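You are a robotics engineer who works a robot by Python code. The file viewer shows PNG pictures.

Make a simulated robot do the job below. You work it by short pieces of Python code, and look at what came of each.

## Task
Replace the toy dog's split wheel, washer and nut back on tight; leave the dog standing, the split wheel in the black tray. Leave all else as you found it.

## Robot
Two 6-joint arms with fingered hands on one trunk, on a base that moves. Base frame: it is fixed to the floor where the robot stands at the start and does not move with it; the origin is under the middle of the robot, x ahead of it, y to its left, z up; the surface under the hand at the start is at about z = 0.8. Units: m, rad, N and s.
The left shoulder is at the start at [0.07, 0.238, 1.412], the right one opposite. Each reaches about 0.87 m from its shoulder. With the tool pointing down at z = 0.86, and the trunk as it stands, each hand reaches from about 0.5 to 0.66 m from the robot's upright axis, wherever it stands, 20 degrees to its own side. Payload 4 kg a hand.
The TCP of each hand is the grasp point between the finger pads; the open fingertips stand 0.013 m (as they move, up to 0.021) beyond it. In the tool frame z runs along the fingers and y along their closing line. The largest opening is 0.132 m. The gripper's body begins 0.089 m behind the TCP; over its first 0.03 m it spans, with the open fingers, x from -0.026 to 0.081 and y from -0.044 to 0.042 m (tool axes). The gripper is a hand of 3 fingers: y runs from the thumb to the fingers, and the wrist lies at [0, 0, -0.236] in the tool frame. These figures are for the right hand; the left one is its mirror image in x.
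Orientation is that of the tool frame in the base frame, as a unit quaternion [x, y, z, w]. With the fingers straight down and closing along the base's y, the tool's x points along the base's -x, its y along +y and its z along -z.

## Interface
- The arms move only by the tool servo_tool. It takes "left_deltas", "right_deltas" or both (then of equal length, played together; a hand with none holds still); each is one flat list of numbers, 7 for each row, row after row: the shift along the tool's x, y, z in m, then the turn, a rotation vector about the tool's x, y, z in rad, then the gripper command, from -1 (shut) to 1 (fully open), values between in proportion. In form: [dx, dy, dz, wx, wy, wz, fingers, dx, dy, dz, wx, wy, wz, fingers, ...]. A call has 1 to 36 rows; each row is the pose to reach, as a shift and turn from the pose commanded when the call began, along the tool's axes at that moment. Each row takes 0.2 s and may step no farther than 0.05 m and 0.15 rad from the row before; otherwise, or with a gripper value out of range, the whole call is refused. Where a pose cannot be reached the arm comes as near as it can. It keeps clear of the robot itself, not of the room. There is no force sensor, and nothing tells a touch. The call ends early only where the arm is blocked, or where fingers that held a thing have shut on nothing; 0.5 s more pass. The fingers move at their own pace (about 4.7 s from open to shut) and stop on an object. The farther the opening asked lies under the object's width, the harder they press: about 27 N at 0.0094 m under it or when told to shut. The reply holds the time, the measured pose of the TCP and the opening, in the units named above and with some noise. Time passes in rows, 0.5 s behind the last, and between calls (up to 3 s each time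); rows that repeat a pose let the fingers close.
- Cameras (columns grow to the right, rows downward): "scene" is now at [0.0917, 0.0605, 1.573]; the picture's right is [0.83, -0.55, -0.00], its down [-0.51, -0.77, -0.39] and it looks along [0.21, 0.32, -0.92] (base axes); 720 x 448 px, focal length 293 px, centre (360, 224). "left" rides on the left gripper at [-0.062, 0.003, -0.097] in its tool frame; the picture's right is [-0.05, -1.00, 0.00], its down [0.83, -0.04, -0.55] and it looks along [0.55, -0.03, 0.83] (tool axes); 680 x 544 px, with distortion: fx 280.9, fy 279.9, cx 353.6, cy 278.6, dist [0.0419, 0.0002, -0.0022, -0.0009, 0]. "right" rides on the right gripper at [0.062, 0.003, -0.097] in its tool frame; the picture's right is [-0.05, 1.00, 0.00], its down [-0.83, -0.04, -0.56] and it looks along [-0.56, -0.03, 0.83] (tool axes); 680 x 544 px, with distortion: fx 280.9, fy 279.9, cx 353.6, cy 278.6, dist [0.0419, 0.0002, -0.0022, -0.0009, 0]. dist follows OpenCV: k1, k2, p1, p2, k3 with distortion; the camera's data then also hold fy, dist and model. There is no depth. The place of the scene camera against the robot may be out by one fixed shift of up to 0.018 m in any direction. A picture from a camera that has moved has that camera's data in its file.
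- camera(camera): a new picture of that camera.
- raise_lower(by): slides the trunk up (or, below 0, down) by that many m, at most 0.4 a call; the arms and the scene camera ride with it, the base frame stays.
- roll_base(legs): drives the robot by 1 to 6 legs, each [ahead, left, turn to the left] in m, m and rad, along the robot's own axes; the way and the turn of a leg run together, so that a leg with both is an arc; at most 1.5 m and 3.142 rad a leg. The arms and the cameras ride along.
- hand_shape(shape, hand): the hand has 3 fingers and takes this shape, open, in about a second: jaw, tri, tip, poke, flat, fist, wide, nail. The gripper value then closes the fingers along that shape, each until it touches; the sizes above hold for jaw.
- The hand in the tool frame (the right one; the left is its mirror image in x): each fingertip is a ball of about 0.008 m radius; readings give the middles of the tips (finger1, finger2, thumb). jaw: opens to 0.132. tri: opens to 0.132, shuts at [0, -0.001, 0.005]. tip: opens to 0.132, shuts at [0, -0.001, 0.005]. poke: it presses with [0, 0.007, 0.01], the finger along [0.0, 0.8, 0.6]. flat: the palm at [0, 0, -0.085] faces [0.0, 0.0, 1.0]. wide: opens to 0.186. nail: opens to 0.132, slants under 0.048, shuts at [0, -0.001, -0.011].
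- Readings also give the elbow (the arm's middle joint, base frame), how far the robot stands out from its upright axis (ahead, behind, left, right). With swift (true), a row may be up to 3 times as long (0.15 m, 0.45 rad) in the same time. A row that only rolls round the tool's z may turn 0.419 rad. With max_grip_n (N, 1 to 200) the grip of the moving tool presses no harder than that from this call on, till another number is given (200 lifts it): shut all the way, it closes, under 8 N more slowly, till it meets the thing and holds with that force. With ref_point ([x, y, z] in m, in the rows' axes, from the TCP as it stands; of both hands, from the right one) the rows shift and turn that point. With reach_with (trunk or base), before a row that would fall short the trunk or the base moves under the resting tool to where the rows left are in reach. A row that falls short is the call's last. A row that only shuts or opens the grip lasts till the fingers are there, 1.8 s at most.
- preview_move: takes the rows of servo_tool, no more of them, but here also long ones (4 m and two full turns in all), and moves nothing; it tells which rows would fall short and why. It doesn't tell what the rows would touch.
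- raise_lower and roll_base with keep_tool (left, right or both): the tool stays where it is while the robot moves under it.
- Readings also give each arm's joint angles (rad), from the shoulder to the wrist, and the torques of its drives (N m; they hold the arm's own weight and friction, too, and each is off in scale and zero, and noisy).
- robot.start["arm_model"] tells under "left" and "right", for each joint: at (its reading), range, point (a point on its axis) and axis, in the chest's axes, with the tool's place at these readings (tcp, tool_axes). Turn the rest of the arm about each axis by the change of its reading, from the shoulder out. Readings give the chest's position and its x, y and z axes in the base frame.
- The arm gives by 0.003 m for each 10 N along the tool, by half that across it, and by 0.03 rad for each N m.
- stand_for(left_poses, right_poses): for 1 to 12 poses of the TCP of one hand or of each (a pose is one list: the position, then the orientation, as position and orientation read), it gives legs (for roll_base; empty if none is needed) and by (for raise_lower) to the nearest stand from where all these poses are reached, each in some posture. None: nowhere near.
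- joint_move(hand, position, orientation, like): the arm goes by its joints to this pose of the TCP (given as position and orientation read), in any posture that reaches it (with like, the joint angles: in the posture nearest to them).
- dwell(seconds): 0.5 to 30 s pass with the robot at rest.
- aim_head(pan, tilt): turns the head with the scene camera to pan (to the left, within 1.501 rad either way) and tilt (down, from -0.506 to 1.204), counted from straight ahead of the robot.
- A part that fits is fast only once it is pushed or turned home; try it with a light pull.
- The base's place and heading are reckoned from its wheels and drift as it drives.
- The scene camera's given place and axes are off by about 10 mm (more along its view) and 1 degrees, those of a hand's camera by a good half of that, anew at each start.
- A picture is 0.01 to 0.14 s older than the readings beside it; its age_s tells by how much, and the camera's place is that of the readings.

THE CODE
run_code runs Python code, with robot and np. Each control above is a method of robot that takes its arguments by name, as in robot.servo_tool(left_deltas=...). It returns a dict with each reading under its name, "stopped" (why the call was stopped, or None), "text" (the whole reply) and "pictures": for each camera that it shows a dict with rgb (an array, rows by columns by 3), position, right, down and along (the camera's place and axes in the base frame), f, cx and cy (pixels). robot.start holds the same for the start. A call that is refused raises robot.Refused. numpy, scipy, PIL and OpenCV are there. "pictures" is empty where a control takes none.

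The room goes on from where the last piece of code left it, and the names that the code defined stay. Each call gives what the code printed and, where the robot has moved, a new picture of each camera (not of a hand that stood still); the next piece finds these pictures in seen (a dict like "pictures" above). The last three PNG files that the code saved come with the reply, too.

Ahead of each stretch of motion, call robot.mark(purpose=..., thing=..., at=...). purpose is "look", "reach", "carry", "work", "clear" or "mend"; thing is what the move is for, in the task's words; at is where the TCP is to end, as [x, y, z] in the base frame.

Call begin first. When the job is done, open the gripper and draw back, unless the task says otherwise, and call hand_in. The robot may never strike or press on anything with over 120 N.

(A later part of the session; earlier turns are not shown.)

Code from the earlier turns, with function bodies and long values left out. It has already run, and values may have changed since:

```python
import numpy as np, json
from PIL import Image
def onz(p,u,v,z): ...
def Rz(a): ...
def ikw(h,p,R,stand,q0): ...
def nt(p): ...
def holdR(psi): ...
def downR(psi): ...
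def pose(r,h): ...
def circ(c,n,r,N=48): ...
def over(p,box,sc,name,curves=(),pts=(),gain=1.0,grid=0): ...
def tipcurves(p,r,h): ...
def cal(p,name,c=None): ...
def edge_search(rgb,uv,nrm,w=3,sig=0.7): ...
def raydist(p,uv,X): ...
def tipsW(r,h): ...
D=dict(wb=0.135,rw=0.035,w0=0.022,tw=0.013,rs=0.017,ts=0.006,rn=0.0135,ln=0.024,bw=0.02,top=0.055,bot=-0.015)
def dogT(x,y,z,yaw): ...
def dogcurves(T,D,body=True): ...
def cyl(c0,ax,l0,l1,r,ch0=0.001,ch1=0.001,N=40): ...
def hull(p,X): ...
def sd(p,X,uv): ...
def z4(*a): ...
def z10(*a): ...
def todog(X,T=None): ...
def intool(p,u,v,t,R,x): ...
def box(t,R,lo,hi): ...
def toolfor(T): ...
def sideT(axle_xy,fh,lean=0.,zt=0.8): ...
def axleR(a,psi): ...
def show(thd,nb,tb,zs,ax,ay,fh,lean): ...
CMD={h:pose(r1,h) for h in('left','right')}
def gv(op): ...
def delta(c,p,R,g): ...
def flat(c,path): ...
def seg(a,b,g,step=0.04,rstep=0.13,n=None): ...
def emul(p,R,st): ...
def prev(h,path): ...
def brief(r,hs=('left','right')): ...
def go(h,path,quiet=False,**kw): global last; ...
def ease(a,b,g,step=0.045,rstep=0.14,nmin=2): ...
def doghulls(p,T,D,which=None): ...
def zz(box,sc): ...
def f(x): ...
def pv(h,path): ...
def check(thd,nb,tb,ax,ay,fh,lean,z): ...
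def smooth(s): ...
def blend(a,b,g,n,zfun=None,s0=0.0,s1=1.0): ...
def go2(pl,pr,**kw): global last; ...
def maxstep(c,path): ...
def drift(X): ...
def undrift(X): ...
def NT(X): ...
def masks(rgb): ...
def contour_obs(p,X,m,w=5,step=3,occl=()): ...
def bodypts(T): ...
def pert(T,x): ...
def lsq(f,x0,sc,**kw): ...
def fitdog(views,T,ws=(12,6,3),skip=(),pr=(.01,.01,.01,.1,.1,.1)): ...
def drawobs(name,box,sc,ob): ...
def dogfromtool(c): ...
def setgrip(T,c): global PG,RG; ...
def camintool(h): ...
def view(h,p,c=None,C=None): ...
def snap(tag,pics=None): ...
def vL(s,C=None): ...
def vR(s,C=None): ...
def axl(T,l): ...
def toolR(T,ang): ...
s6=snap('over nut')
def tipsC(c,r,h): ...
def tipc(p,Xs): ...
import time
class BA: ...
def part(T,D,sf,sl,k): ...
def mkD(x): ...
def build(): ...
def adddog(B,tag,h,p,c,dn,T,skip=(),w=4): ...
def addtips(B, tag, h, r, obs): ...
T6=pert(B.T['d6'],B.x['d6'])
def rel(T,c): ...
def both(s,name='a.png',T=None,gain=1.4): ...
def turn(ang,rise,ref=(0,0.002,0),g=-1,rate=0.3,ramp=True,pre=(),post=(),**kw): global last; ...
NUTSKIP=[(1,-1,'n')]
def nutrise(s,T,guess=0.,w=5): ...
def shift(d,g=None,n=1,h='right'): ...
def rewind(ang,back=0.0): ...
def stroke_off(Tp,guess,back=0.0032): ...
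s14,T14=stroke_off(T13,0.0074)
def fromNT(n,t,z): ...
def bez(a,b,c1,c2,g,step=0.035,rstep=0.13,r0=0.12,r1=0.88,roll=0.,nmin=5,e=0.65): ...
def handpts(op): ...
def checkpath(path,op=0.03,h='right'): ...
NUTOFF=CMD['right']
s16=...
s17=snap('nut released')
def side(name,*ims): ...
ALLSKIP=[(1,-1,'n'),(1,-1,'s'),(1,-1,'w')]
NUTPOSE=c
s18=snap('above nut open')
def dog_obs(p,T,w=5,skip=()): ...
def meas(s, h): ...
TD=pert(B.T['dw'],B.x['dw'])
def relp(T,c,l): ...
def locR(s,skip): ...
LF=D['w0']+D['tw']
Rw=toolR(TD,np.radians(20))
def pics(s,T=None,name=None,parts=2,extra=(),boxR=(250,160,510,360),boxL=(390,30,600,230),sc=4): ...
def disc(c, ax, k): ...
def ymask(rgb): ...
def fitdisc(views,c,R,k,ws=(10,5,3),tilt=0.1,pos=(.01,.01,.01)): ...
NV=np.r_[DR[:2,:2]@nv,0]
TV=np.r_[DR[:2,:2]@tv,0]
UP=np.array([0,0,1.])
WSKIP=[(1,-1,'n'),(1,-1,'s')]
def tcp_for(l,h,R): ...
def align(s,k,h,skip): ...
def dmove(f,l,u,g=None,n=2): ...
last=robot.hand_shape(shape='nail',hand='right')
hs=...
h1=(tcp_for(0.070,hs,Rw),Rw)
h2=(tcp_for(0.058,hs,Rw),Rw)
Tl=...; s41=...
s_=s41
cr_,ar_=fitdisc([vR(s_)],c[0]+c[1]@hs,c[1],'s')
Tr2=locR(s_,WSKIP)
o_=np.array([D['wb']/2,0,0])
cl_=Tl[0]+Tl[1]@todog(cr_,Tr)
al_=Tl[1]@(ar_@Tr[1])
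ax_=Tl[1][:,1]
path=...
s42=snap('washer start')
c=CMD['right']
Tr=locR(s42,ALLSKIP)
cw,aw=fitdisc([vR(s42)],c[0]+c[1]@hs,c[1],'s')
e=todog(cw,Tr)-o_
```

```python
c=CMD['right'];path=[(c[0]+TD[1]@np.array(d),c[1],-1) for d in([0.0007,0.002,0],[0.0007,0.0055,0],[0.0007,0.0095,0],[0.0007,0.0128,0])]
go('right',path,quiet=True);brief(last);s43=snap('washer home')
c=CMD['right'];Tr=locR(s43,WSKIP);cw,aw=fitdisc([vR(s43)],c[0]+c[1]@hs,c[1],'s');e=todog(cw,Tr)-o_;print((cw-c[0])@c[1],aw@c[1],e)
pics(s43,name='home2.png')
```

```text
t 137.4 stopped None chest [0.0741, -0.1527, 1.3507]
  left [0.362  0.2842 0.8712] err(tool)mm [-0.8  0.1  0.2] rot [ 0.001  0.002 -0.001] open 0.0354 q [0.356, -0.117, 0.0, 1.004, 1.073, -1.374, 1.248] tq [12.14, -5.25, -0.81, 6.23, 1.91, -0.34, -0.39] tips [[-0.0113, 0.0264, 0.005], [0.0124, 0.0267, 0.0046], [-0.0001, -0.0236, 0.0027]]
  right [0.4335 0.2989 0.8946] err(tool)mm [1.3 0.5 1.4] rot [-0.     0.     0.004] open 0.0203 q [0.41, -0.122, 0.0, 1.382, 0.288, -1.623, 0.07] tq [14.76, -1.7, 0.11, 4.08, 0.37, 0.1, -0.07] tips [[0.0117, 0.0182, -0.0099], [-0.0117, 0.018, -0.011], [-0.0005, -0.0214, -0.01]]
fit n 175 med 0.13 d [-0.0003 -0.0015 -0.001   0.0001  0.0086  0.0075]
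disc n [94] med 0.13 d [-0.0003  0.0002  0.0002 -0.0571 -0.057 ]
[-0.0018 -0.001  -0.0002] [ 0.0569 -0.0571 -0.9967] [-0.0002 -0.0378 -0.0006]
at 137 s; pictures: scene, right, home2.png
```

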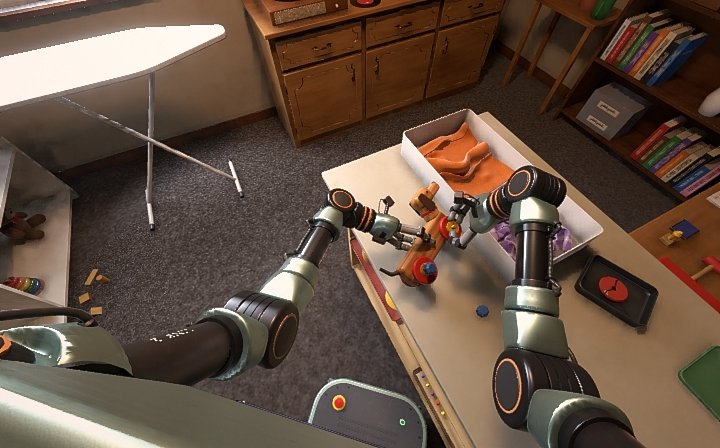

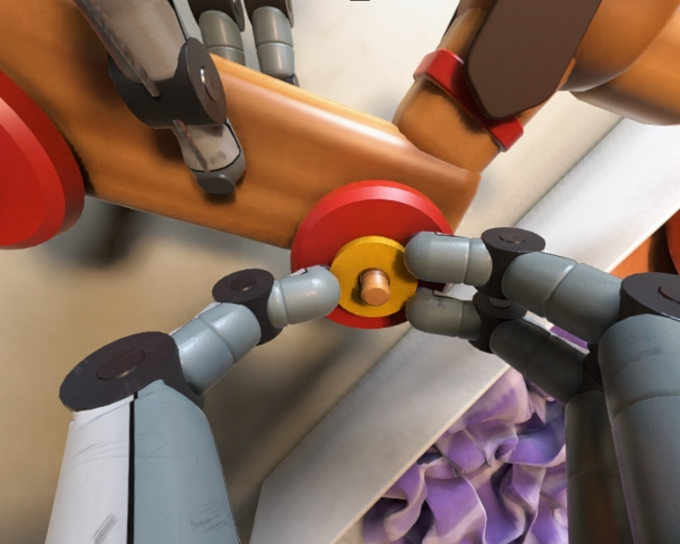

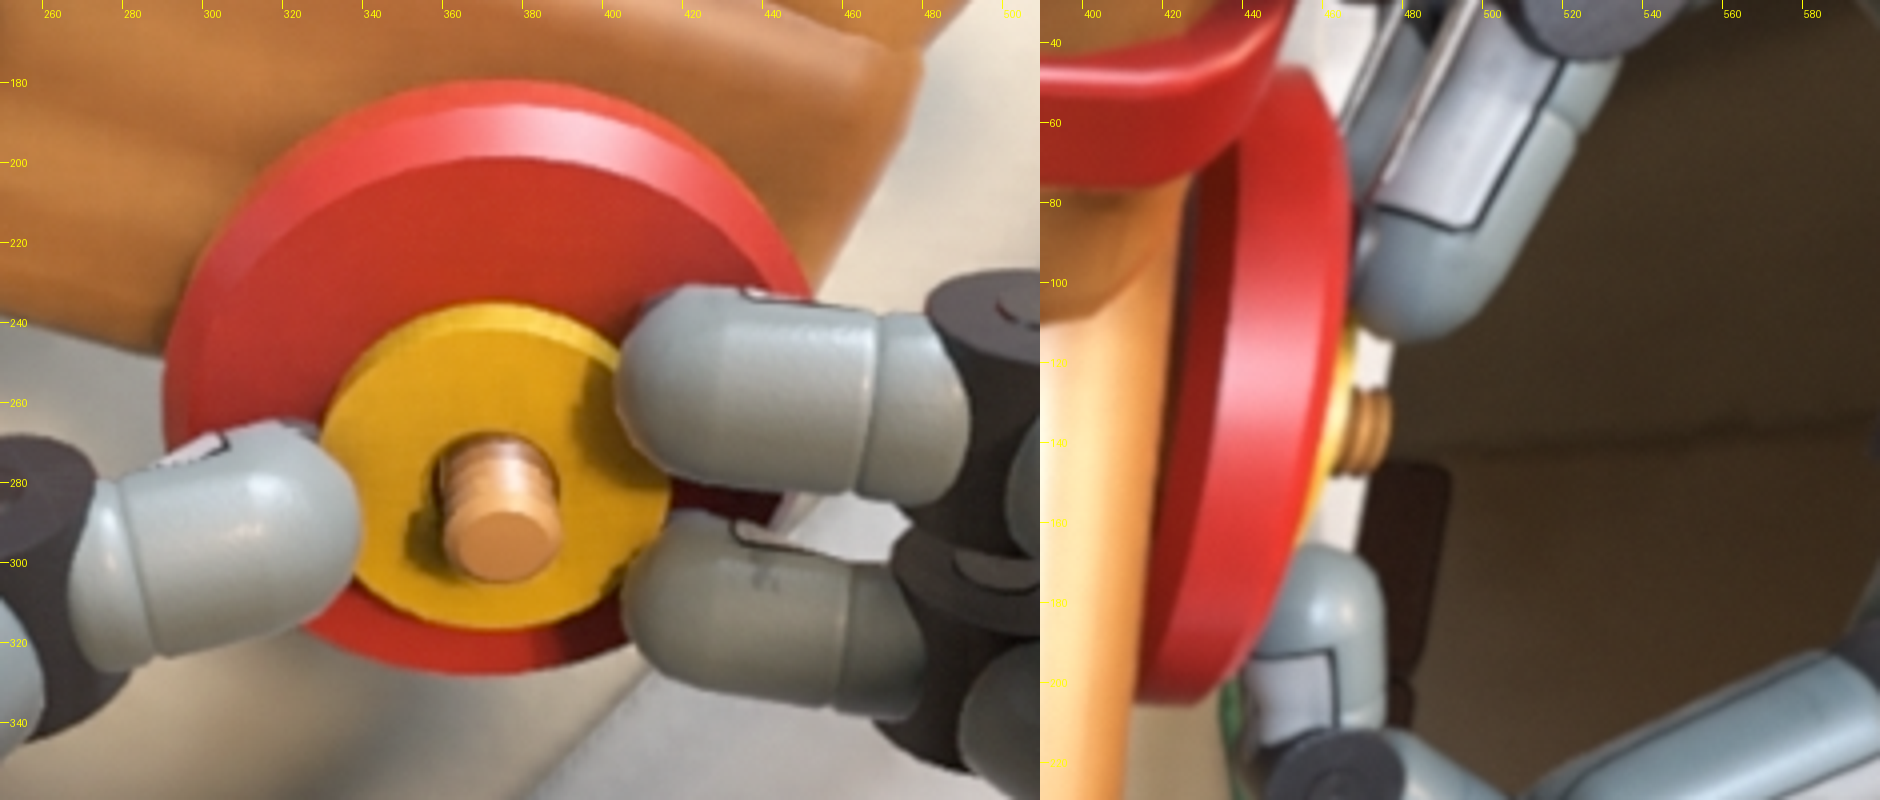

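```python
c=CMD['right'];back=(c[0]-0.052*c[1][:,2],c[1])
robot.mark(purpose="clear",thing="washer",at=[float(v) for v in back[0]])
go('right',[(c[0],c[1],gv(0.038))]+ease(c,back,gv(0.038),nmin=4),quiet=True,max_grip_n=200);s44=snap('washer on');pics(s44,name='won.png',boxR=(250,130,510,330))
Tr=locR(s44,NUTSKIP);cw,aw=fitdisc([vR(s44)],axl(Tr,LF),back[1],'s');e=todog(cw,Tr)-o_;print(e,aw@Tr[1])
if np.linalg.norm(e-[0,-LF,0])<0.003:
    robot.mark(purpose="reach",thing="nut",at=[float(v) for v in NUTPOSE[0]])
    last=robot.hand_shape(shape='jaw',hand='right')
    path=bez(back,(NUTPOSE[0]+0.03*UP,NUTPOSE[1]),0.02*UP-0.05*TV-0.015*NV,0.10*UP+0.01*TV,gv(0.042),roll=-2.9,r0=0,r1=0.97,rstep=0.145,e=0.4)
    if checkpath(path,0.08):
        go('right',path);s45=snap('over nut2');c=CMD['right']
        for s_ in (s17,s18,s45):
            cw,aw=fitdisc([vR(s_)],np.r_[NUTPOSE[0][:2],0.8005],c[1],'n',tilt=0.001);print((cw-s_['cr'][0])@c[1],cw)
```

```text
fit n 249 med 0.29 d [-0.0008 -0.001  -0.0021  0.0001  0.0016  0.0001]
disc n [98] med 0.1 d [-0.0002 -0.0002  0.0011  0.0001  0.0067]
[-0.0001 -0.0371 -0.0002] [ 0.0023 -1.     -0.0062]
rows 24 q lo [-0.   -0.13  1.56 -0.14 -2.   -2.86] hi [ 0.41 -0.08  1.94  0.32 -1.8   0.03] end [-0.   -0.13  1.83 -0.14 -1.83 -2.86] err 0.0 bin 0.023 lowest 0.8305
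every row is in reach
t 145.9 stopped None chest [0.075, -0.1546, 1.349]
  right [0.4512 0.1074 0.845 ] err(tool)mm [-1.6 -1.1 -0.5] rot [ 0.002 -0.001  0.001] open 0.0414 q [0.002, -0.127, 0.0, 1.82, -0.131, -1.815, -2.861] tq [7.83, -0.75, 0.04, 4.71, 0.09, 0.06, -0.02] tips [[0.012, 0.0284, 0.0049], [-0.0119, 0.0289, 0.0055], [-0.0003, -0.0299, 0.0034]]
disc n [46] med 0.86 d [-0.0013  0.0015 -0.0091  0.     -0.    ]
[-0.0013  0.0015  0.0049] [0.4495 0.1054 0.8096]
disc n [60] med 0.63 d [-0.0061  0.0024  0.0122 -0.     -0.    ]
[-0.0061  0.0024  0.0612] [0.4455 0.1084 0.7883]
disc n [49] med 0.77 d [-0.0037  0.0034 -0.0017 -0.      0.    ]
[-0.0037  0.0034  0.0423] [0.4465 0.1059 0.8022]
at 146 s; pictures: scene, right, won.png
```

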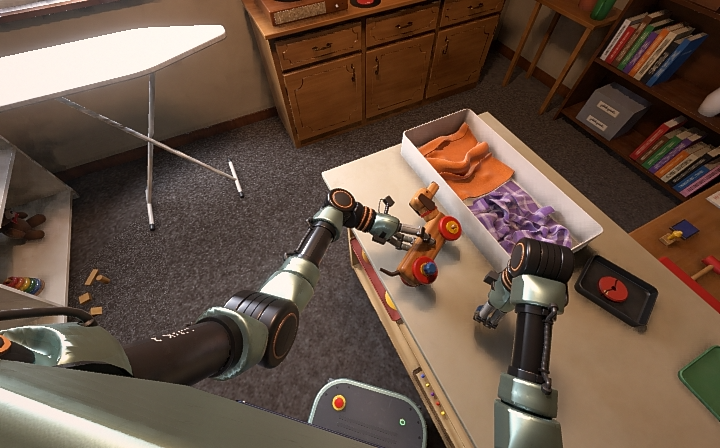

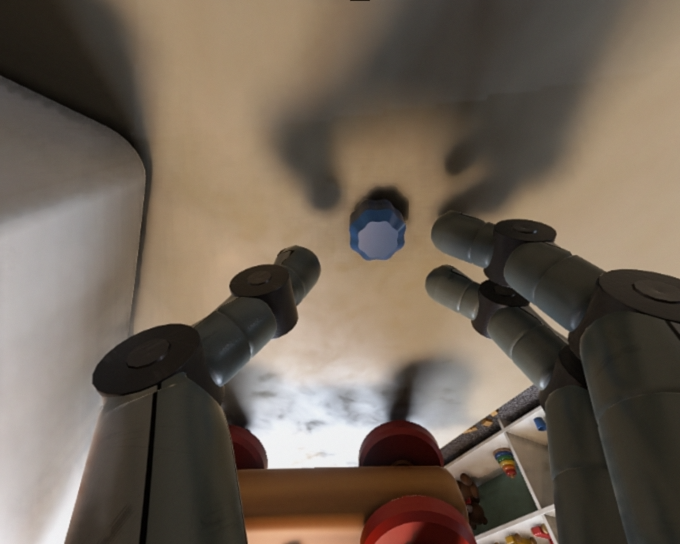

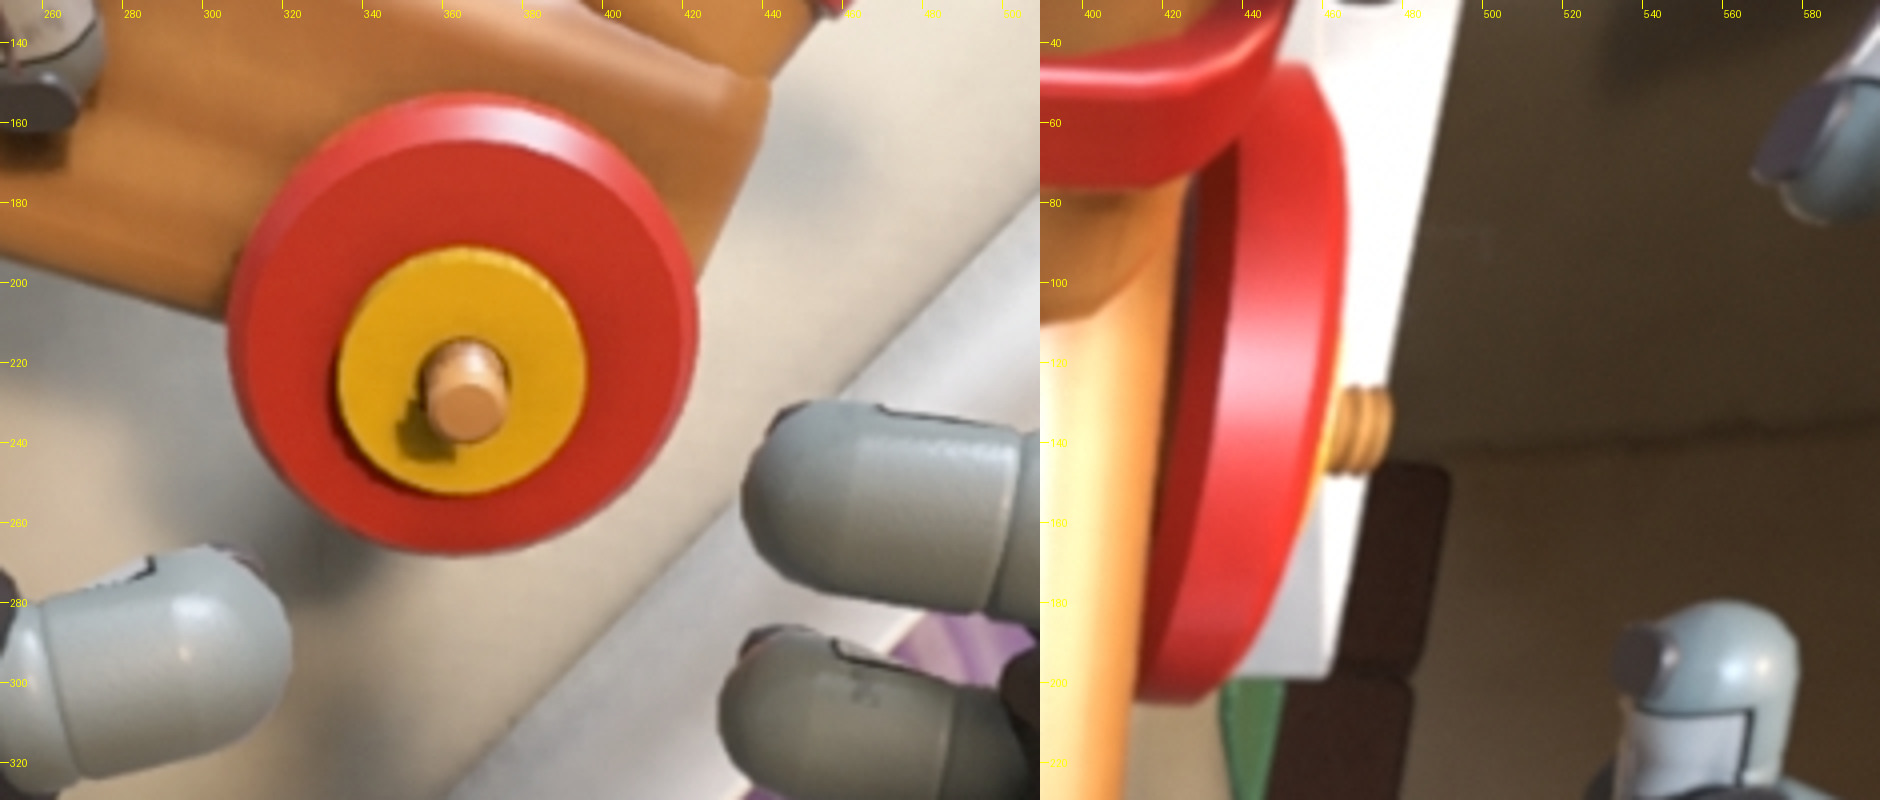

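```python
e_now=(onz(vR(s45),379,241.3,0.8185)-c[0])@c[1];e_ref=(onz(vR(s16),382,277.5,0.8200)-s16['cr'][0])@c[1];e17=(onz(vR(s17),379.5,275.5,0.8185)-s16['cr'][0])@c[1];print(e_now,e_ref,e17)
d=((e_now+e17)/2-e_ref)*[1,1,0];tg=(np.r_[(c[0]+c[1]@d)[:2],0.8138],c[1]);print(d)
assert np.linalg.norm(d)<0.005
go('right',ease(c,tg,gv(0.036),nmin=4)+[(tg[0],tg[1],-1)]);s46=snap('nut2 gripped')
side('ng.png',over(vR(s16),(320,200,450,310),7,'tmp.bmp',gain=1.6,grid=10),over(vR(s46),(320,200,450,310),7,'tmp.bmp',gain=1.6,grid=10));Image.open('ng.png').save('ng.png')
```

```text
[-0.0009  0.0037  0.026 ] [ 0.      0.0022 -0.0055] [-0.      0.0014 -0.004 ]
[-0.0005  0.0003  0.    ]
t 148.5 stopped None chest [0.0745, -0.1547, 1.349]
  right [0.4509 0.1079 0.8139] err(tool)mm [-1.6 -1.5 -0.1] rot [ 0.003 -0.003  0.003] open 0.017 q [-0.01, -0.122, 0.0, 1.737, -0.122, -1.719, -2.847] tq [7.7, -0.52, -0.03, 3.52, -0.15, -0.11, -0.05] tips [[0.012, 0.0165, 0.0061], [-0.0122, 0.0149, 0.0039], [0.0003, -0.0149, 0.0029]]
at 149 s; pictures: scene, right, ng.png
```

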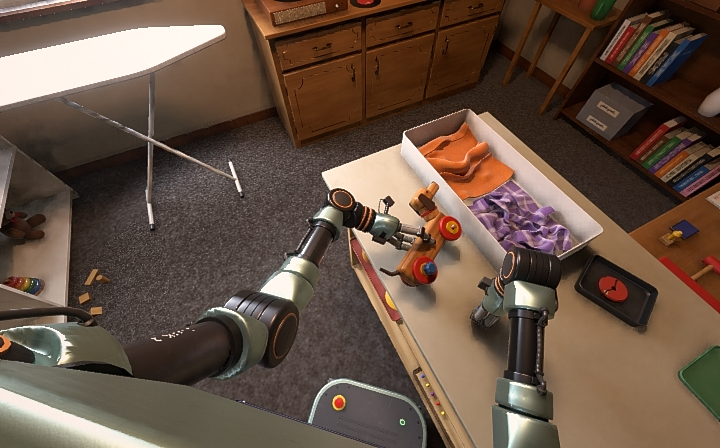

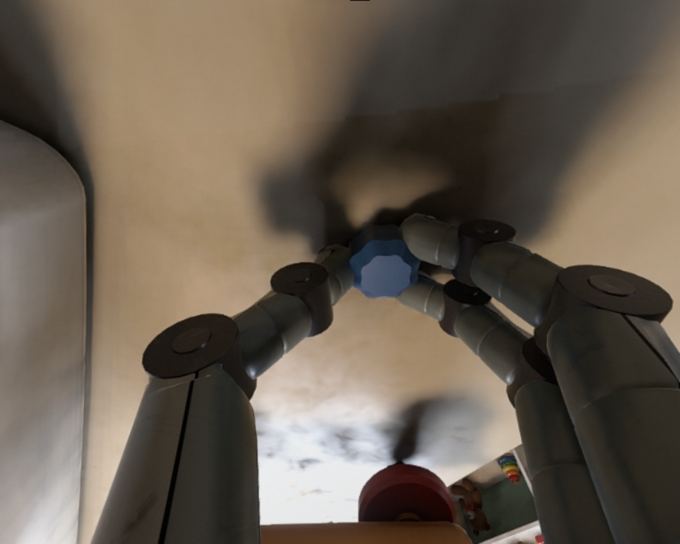

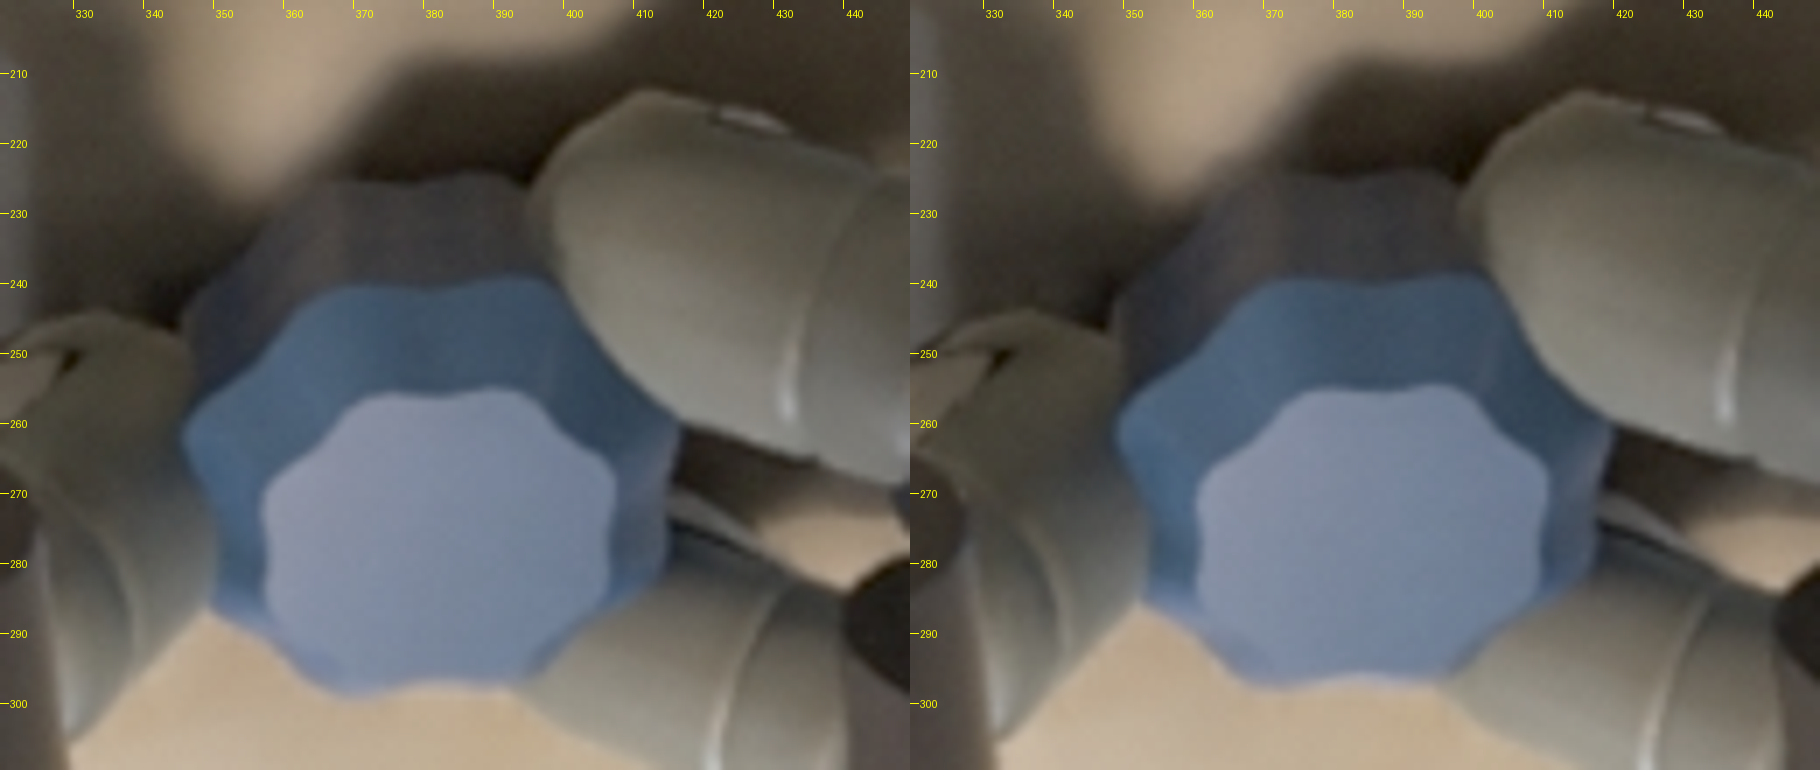

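```python
c=CMD['right'];Rn=NUTOFF[1];hn=np.array([0,0.0033,0.0138])
h2=(tcp_for(0.0575,hn,Rn),Rn);h1=(tcp_for(0.0695,hn,Rn),Rn);print((h2[0]-NUTOFF[0])@Rn,TD[1][:,1]@Rn)
path=bez(c,h1,0.10*UP,-Rn[:,2]*0.045,-1,step=0.035,e=0.55,r0=0.1,r1=0.85)+seg(h1,h2,-1,n=2)
if checkpath(path,0.03):
    robot.mark(purpose="carry",thing="nut",at=[float(v) for v in tcp_for(0.051,hn,Rn)])
    go('right',path,quiet=True);brief(last);s47=snap('nut hover')
    def nutlook(s_,l,name):
        Tl,_=fitdog([vL(s_)],TD,ws=(6,3),skip=ALLSKIP,pr=(.01,.01,.01,.002,.002,.002));Tr=locR(s_,NUTSKIP);c=s_['cr']
        print('nut bottom by right view',((todog(c[0]+c[1]@hn,Tr)-o_)*1000).round(1))
        a=over(vL(s_),(445,90,545,185),9,'tmp.bmp',[circ(axl(Tl,x),Tl[1][:,1],0.0047) for x in(0.052,l)],gain=1.5,grid=5)
        b=over(vR(s_),(295,145,465,316),5,'tmp.bmp',doghulls(vR(s_),Tr,D,[(1,-1)])[:2],[c[0]+c[1]@(hn-[0,0,0.019])],gain=1.5,grid=10);side(name,a,b);Image.open(name).save(name)
    nutlook(s47,0.0575,'nh.png')
```

```text
[ 0.0007 -0.0009 -0.0028] [-0.0057  0.0006  1.    ]
rows 12 q lo [-0.   -0.13  1.47 -0.13 -1.93 -2.86] hi [ 0.43 -0.04  1.88  0.35 -1.73 -2.81] end [ 0.42 -0.09  1.47  0.31 -1.73 -2.85] err 0.0 bin 0.033 lowest 0.815
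every row is in reach
t 151.2 stopped None chest [0.0738, -0.1535, 1.3504]
  left [0.362  0.2842 0.8712] err(tool)mm [-0.8  0.1  0.2] rot [ 0.001  0.002 -0.001] open 0.0354 q [0.356, -0.117, 0.0, 1.004, 1.073, -1.374, 1.25] tq [12.96, -5.44, -0.61, 6.39, 1.88, -0.39, -0.37] tips [[-0.0113, 0.0264, 0.005], [0.0124, 0.0267, 0.0046], [-0.0001, -0.0236, 0.0027]]
  right [0.4464 0.2907 0.9253] err(tool)mm [-1.4 -1.8  1. ] rot [0.001 0.001 0.001] open 0.0168 q [0.421, -0.096, 0.0, 1.471, 0.309, -1.717, -2.854] tq [14.69, -1.4, 0.04, 4.71, 0.3, 0.19, -0.07] tips [[0.012, 0.0165, 0.0061], [-0.0122, 0.0149, 0.0039], [0.0003, -0.0149, 0.0029]]
fit n 247 med 0.44 d [-0.0006  0.0002 -0.001  -0.0034 -0.0007 -0.0011]
fit n 169 med 0.26 d [-0.0012 -0.0008 -0.0011 -0.0002 -0.0013  0.0001]
nut bottom by right view [  0.8 -57.7  -0.5]
at 151 s; pictures: scene, right, nh.png
```

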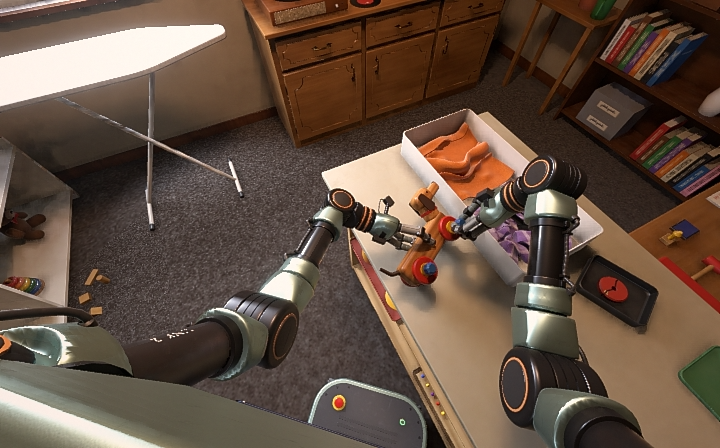

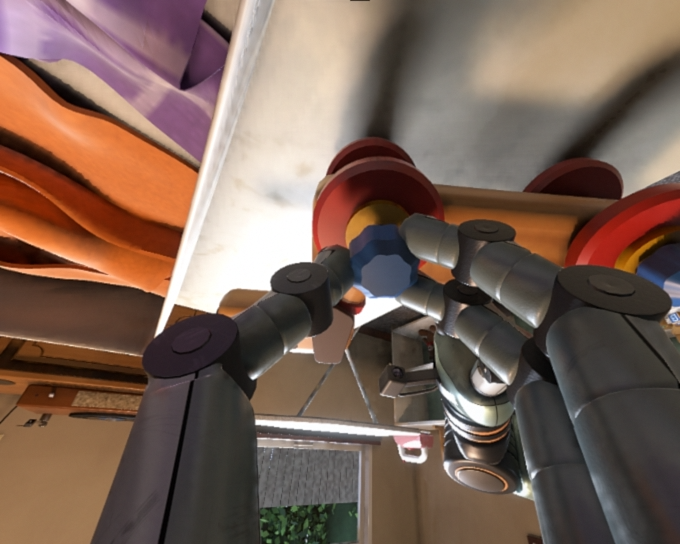

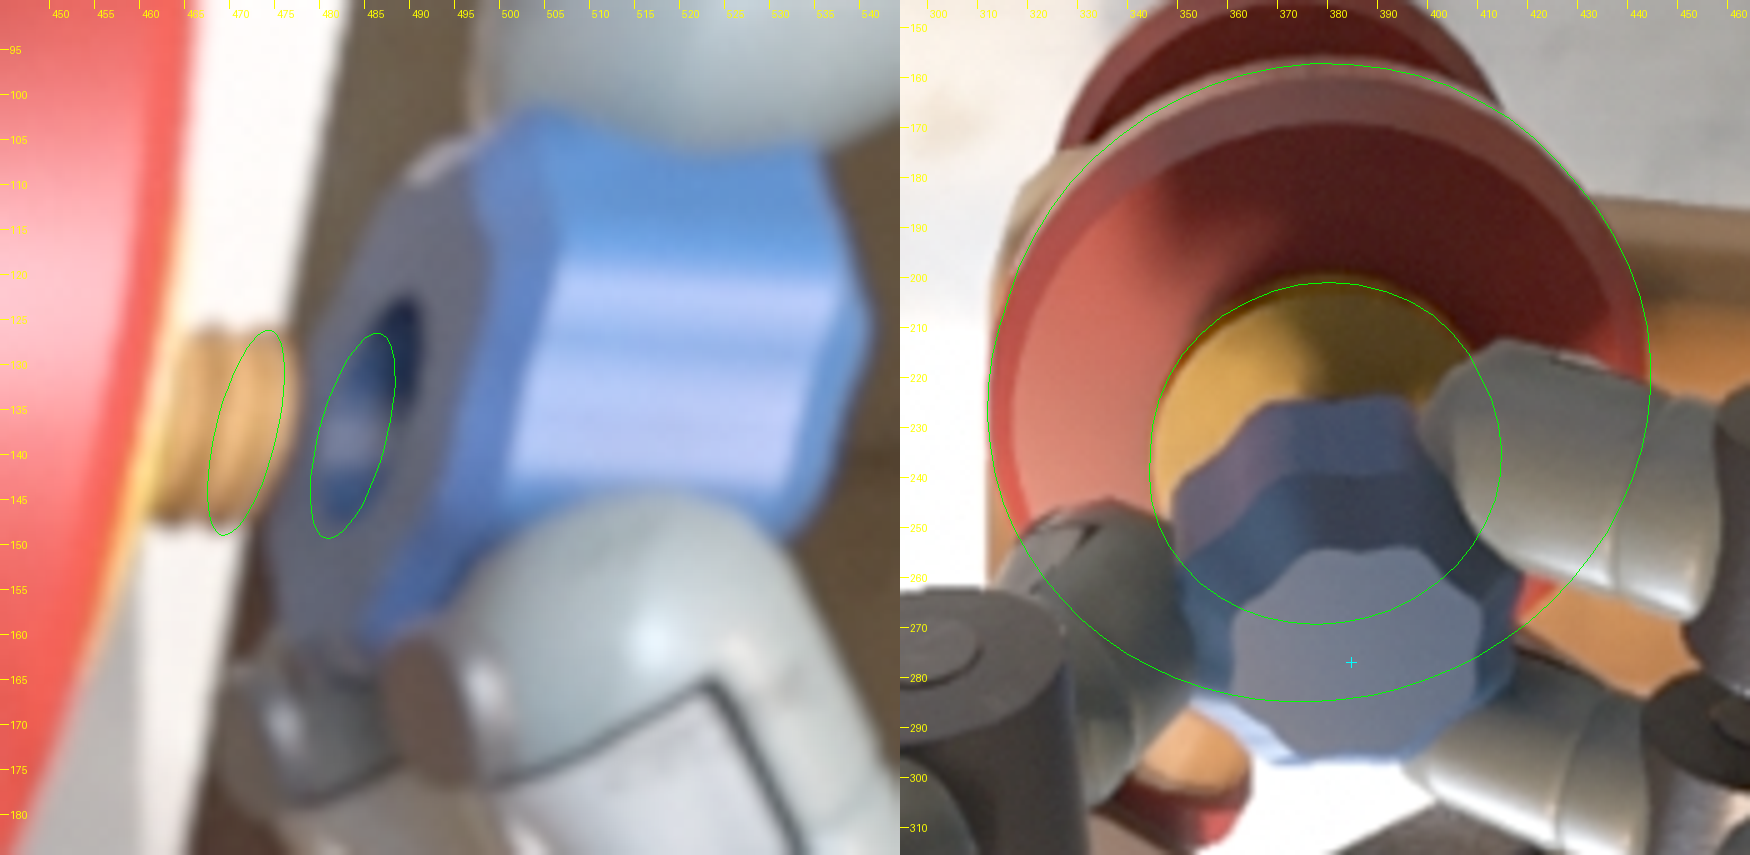

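```python
c=CMD['right'];path=[(c[0]+TD[1]@np.array(d),c[1],-1) for d in([-0.0009,0.0025,0.0006],[-0.0009,0.005,0.0006],[-0.0009,0.0075,0.0006])]
go('right',path,quiet=True);brief(last);s48=snap('nut on')
T48,_=fitdog([vL(s48)],TD,ws=(6,3),skip=NUTSKIP);print(rel(T48,s48['cr']),nutrise(s48,T48,0.008));nutlook(s48,0.052,'nh2.png')
T6l,_=fitdog([vL(s6)],T6,ws=(4,3),skip=NUTSKIP);print('tight ref',nutrise(s6,T6l));T14l,_=fitdog([vL(s14)],TD,ws=(6,3),skip=NUTSKIP);print('2.59 turns',nutrise(s14,T14l,0.007))
```

```text
t 152.2 stopped None chest [0.0738, -0.1538, 1.3504]
  left [0.3623 0.284  0.8712] err(tool)mm [-0.8 -0.1  0.5] rot [ 0.001  0.002 -0.001] open 0.0354 q [0.358, -0.117, 0.0, 1.002, 1.073, -1.372, 1.248] tq [12.91, -5.18, -0.89, 6.79, 1.75, -0.53, -0.41] tips [[-0.0113, 0.0264, 0.005], [0.0124, 0.0267, 0.0046], [-0.0005, -0.0242, 0.0048]]
  right [0.4427 0.2916 0.9203] err(tool)mm [-1.8 -0.6 -0.6] rot [-0.002 -0.     0.   ] open 0.0168 q [0.419, -0.105, 0.0, 1.452, 0.3, -1.7, -2.861] tq [15.37, -0.78, 0.06, 3.92, 0.22, 0.35, -0.09] tips [[0.0123, 0.0173, 0.005], [-0.0122, 0.0149, 0.0039], [0.0003, -0.0149, 0.0029]]
fit n 294 med 0.4 d [-0.0003  0.0004 -0.0012 -0.0032  0.0083 -0.0016]
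{'nut': array([ 0.8,  2.5, 12.1]), 'axis': array([-0.002, -0.   ,  1.   ])} (8.33, 26)
fit n 237 med 0.41 d [-0.0007  0.0002 -0.0009 -0.0018  0.0002 -0.0033]
fit n 177 med 0.29 d [-0.0006 -0.0003 -0.0016 -0.      0.0034 -0.0001]
nut bottom by right view [ -0.7 -50.7   1. ]
fit n 291 med 0.48 d [-0.0005  0.0002 -0.0008  0.0025  0.0019 -0.0011]
tight ref (0.99, 21)
fit n 292 med 0.43 d [-0.0007  0.0003 -0.0012  0.0003  0.0077 -0.0093]
2.59 turns (7.43, 26)
at 152 s; pictures: scene, right, nh2.png
```

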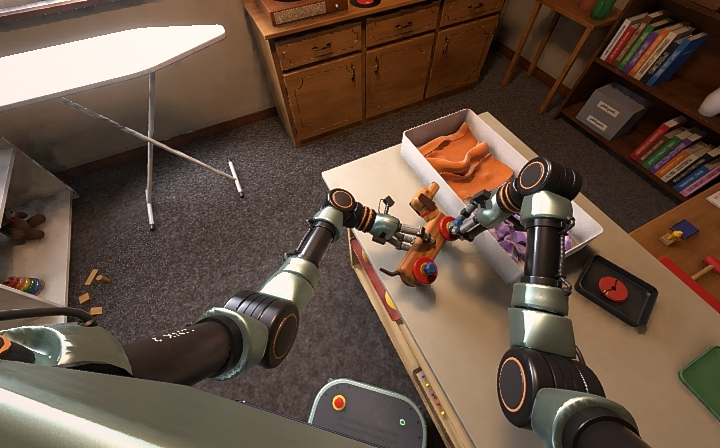

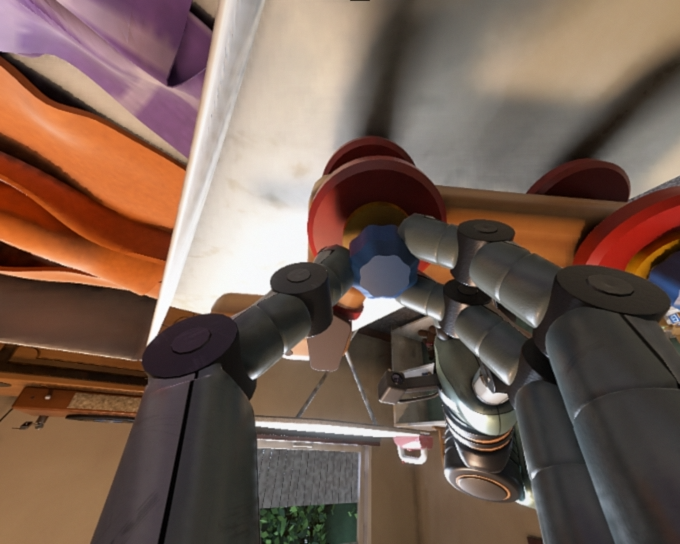

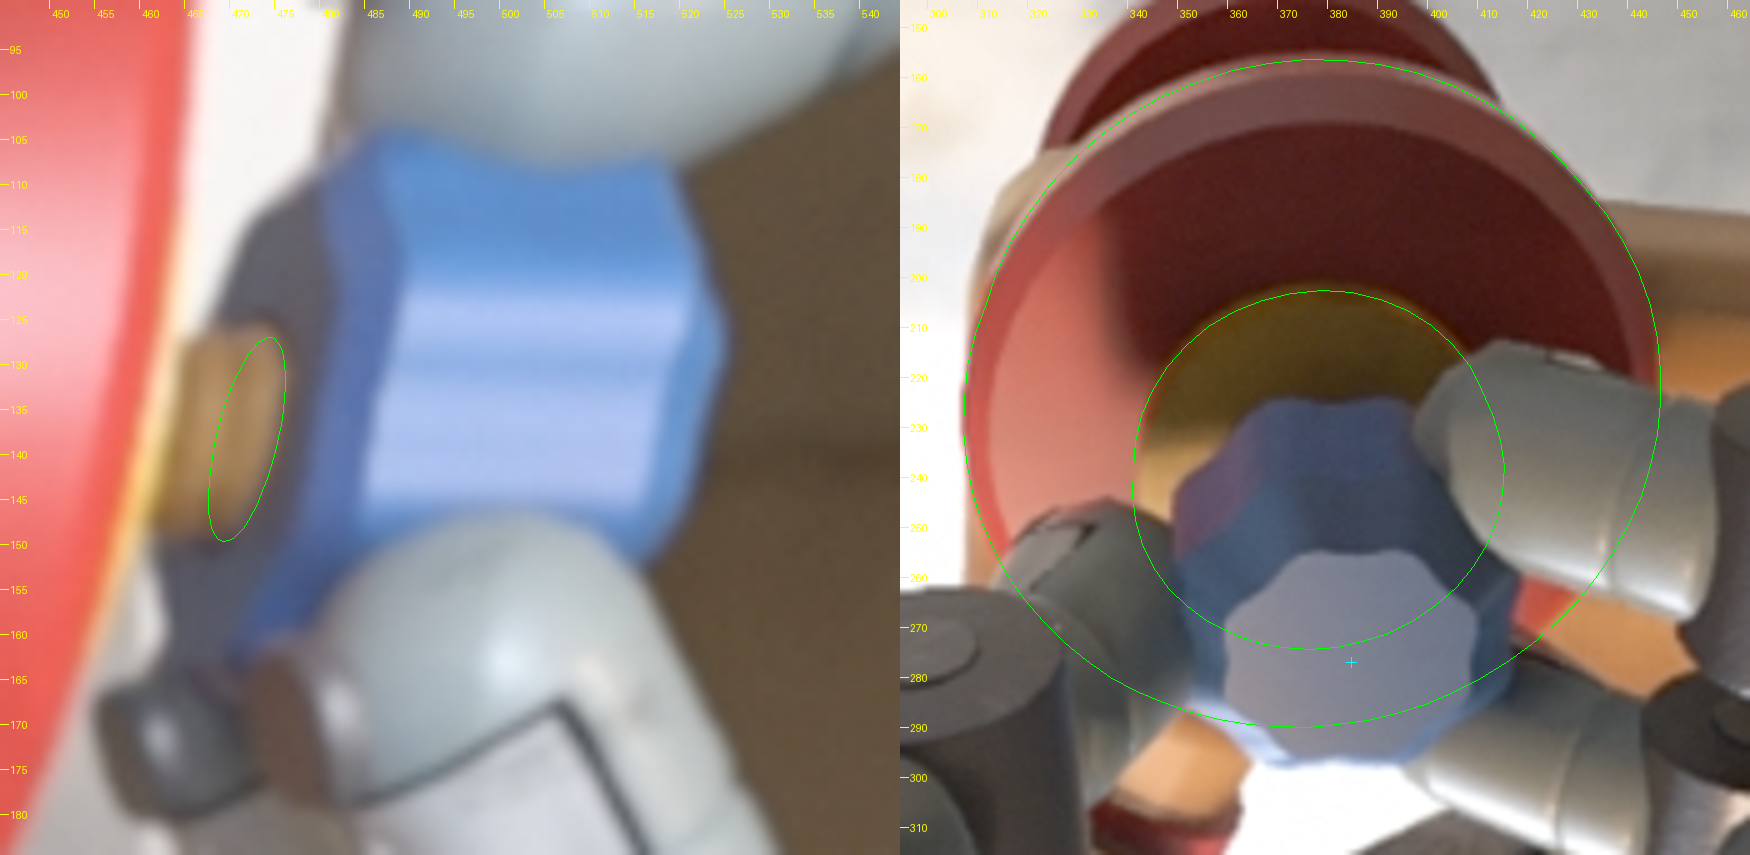

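```python
robot.mark(purpose="work",thing="nut",at=[float(v) for v in tcp_for(0.0448,hn,Rn)])
turn(5.498,-0.0024,ref=(0,0.003,0))
s49=snap('on1');T49,_=fitdog([vL(s49)],TD,ws=(6,3),skip=NUTSKIP);print(rel(T49,s49['cr']),nutrise(s49,T49,0.006))
r=go('right',shift([0,0,-0.003]),quiet=True);brief(r)
s50=snap('on1 pull');T50,_=fitdog([vL(s50)],TD,ws=(6,3),skip=NUTSKIP);print(rel(T50,s50['cr']),nutrise(s50,T50,0.007))
pics(s49,name='o1.png');pics(s50,name='o2.png')
```

```text
t 156.6 stopped None chest [0.0738, -0.154, 1.3504]
  left [0.3622 0.2841 0.8714] err(tool)mm [-0.8 -0.2  0.3] rot [-0.001  0.003 -0.001] open 0.0354 q [0.358, -0.117, 0.0, 1.004, 1.072, -1.372, 1.251] tq [11.68, -4.82, -0.74, 6.69, 1.85, -0.5, -0.38] tips [[-0.0113, 0.0264, 0.005], [0.0124, 0.0267, 0.0046], [-0.0004, -0.0241, 0.0027]]
  right [0.4405 0.2929 0.9169] err(tool)mm [ 0.2 -1.   1.1] rot [0.    0.003 0.001] open 0.0168 q [0.415, -0.112, 0.0, 1.45, 0.293, -1.693, 2.637] tq [14.98, -1.37, -0.03, 4.17, 0.26, 0.18, -0.05] tips [[0.0123, 0.0173, 0.005], [-0.0122, 0.0149, 0.0039], [0.0003, -0.0149, 0.0029]]
fit n 297 med 0.41 d [-0.0003  0.0004 -0.0011 -0.0013  0.007   0.0011]
{'nut': array([1. , 3.1, 9.9]), 'axis': array([-0.005, -0.002,  1.   ])} (6.22, 28)
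t 157.1 stopped None chest [0.074, -0.1532, 1.3503]
  left [0.3625 0.2859 0.8718] err(tool)mm [-2.6 -0.  -0.3] rot [ 0.001 -0.     0.   ] open 0.0354 q [0.358, -0.117, 0.0, 1.004, 1.073, -1.372, 1.25] tq [11.61, -4.2, -0.73, 5.81, 1.54, -0.6, -0.46] tips [[-0.0113, 0.0264, 0.005], [0.0124, 0.0267, 0.0046], [-0.0004, -0.0241, 0.0027]]
  right [0.4409 0.2923 0.9196] err(tool)mm [-0.2 -1.3  1.3] rot [-0.002  0.002 -0.   ] open 0.0167 q [0.415, -0.112, 0.0, 1.454, 0.295, -1.7, 2.637] tq [17.02, -0.42, 0.05, 5.3, 0.16, 0.42, -0.08] tips [[0.0123, 0.0173, 0.005], [-0.0122, 0.0149, 0.0039], [0.0003, -0.0149, 0.0029]]
fit n 295 med 0.4 d [-0.0003  0.0003 -0.0012 -0.0065  0.0093 -0.0045]
{'nut': array([ 0.7,  3.2, 12.4]), 'axis': array([ 0.003, -0.001,  1.   ])} (6.3, 27)
at 157 s; pictures: scene, right, o1.png, o2.png
```

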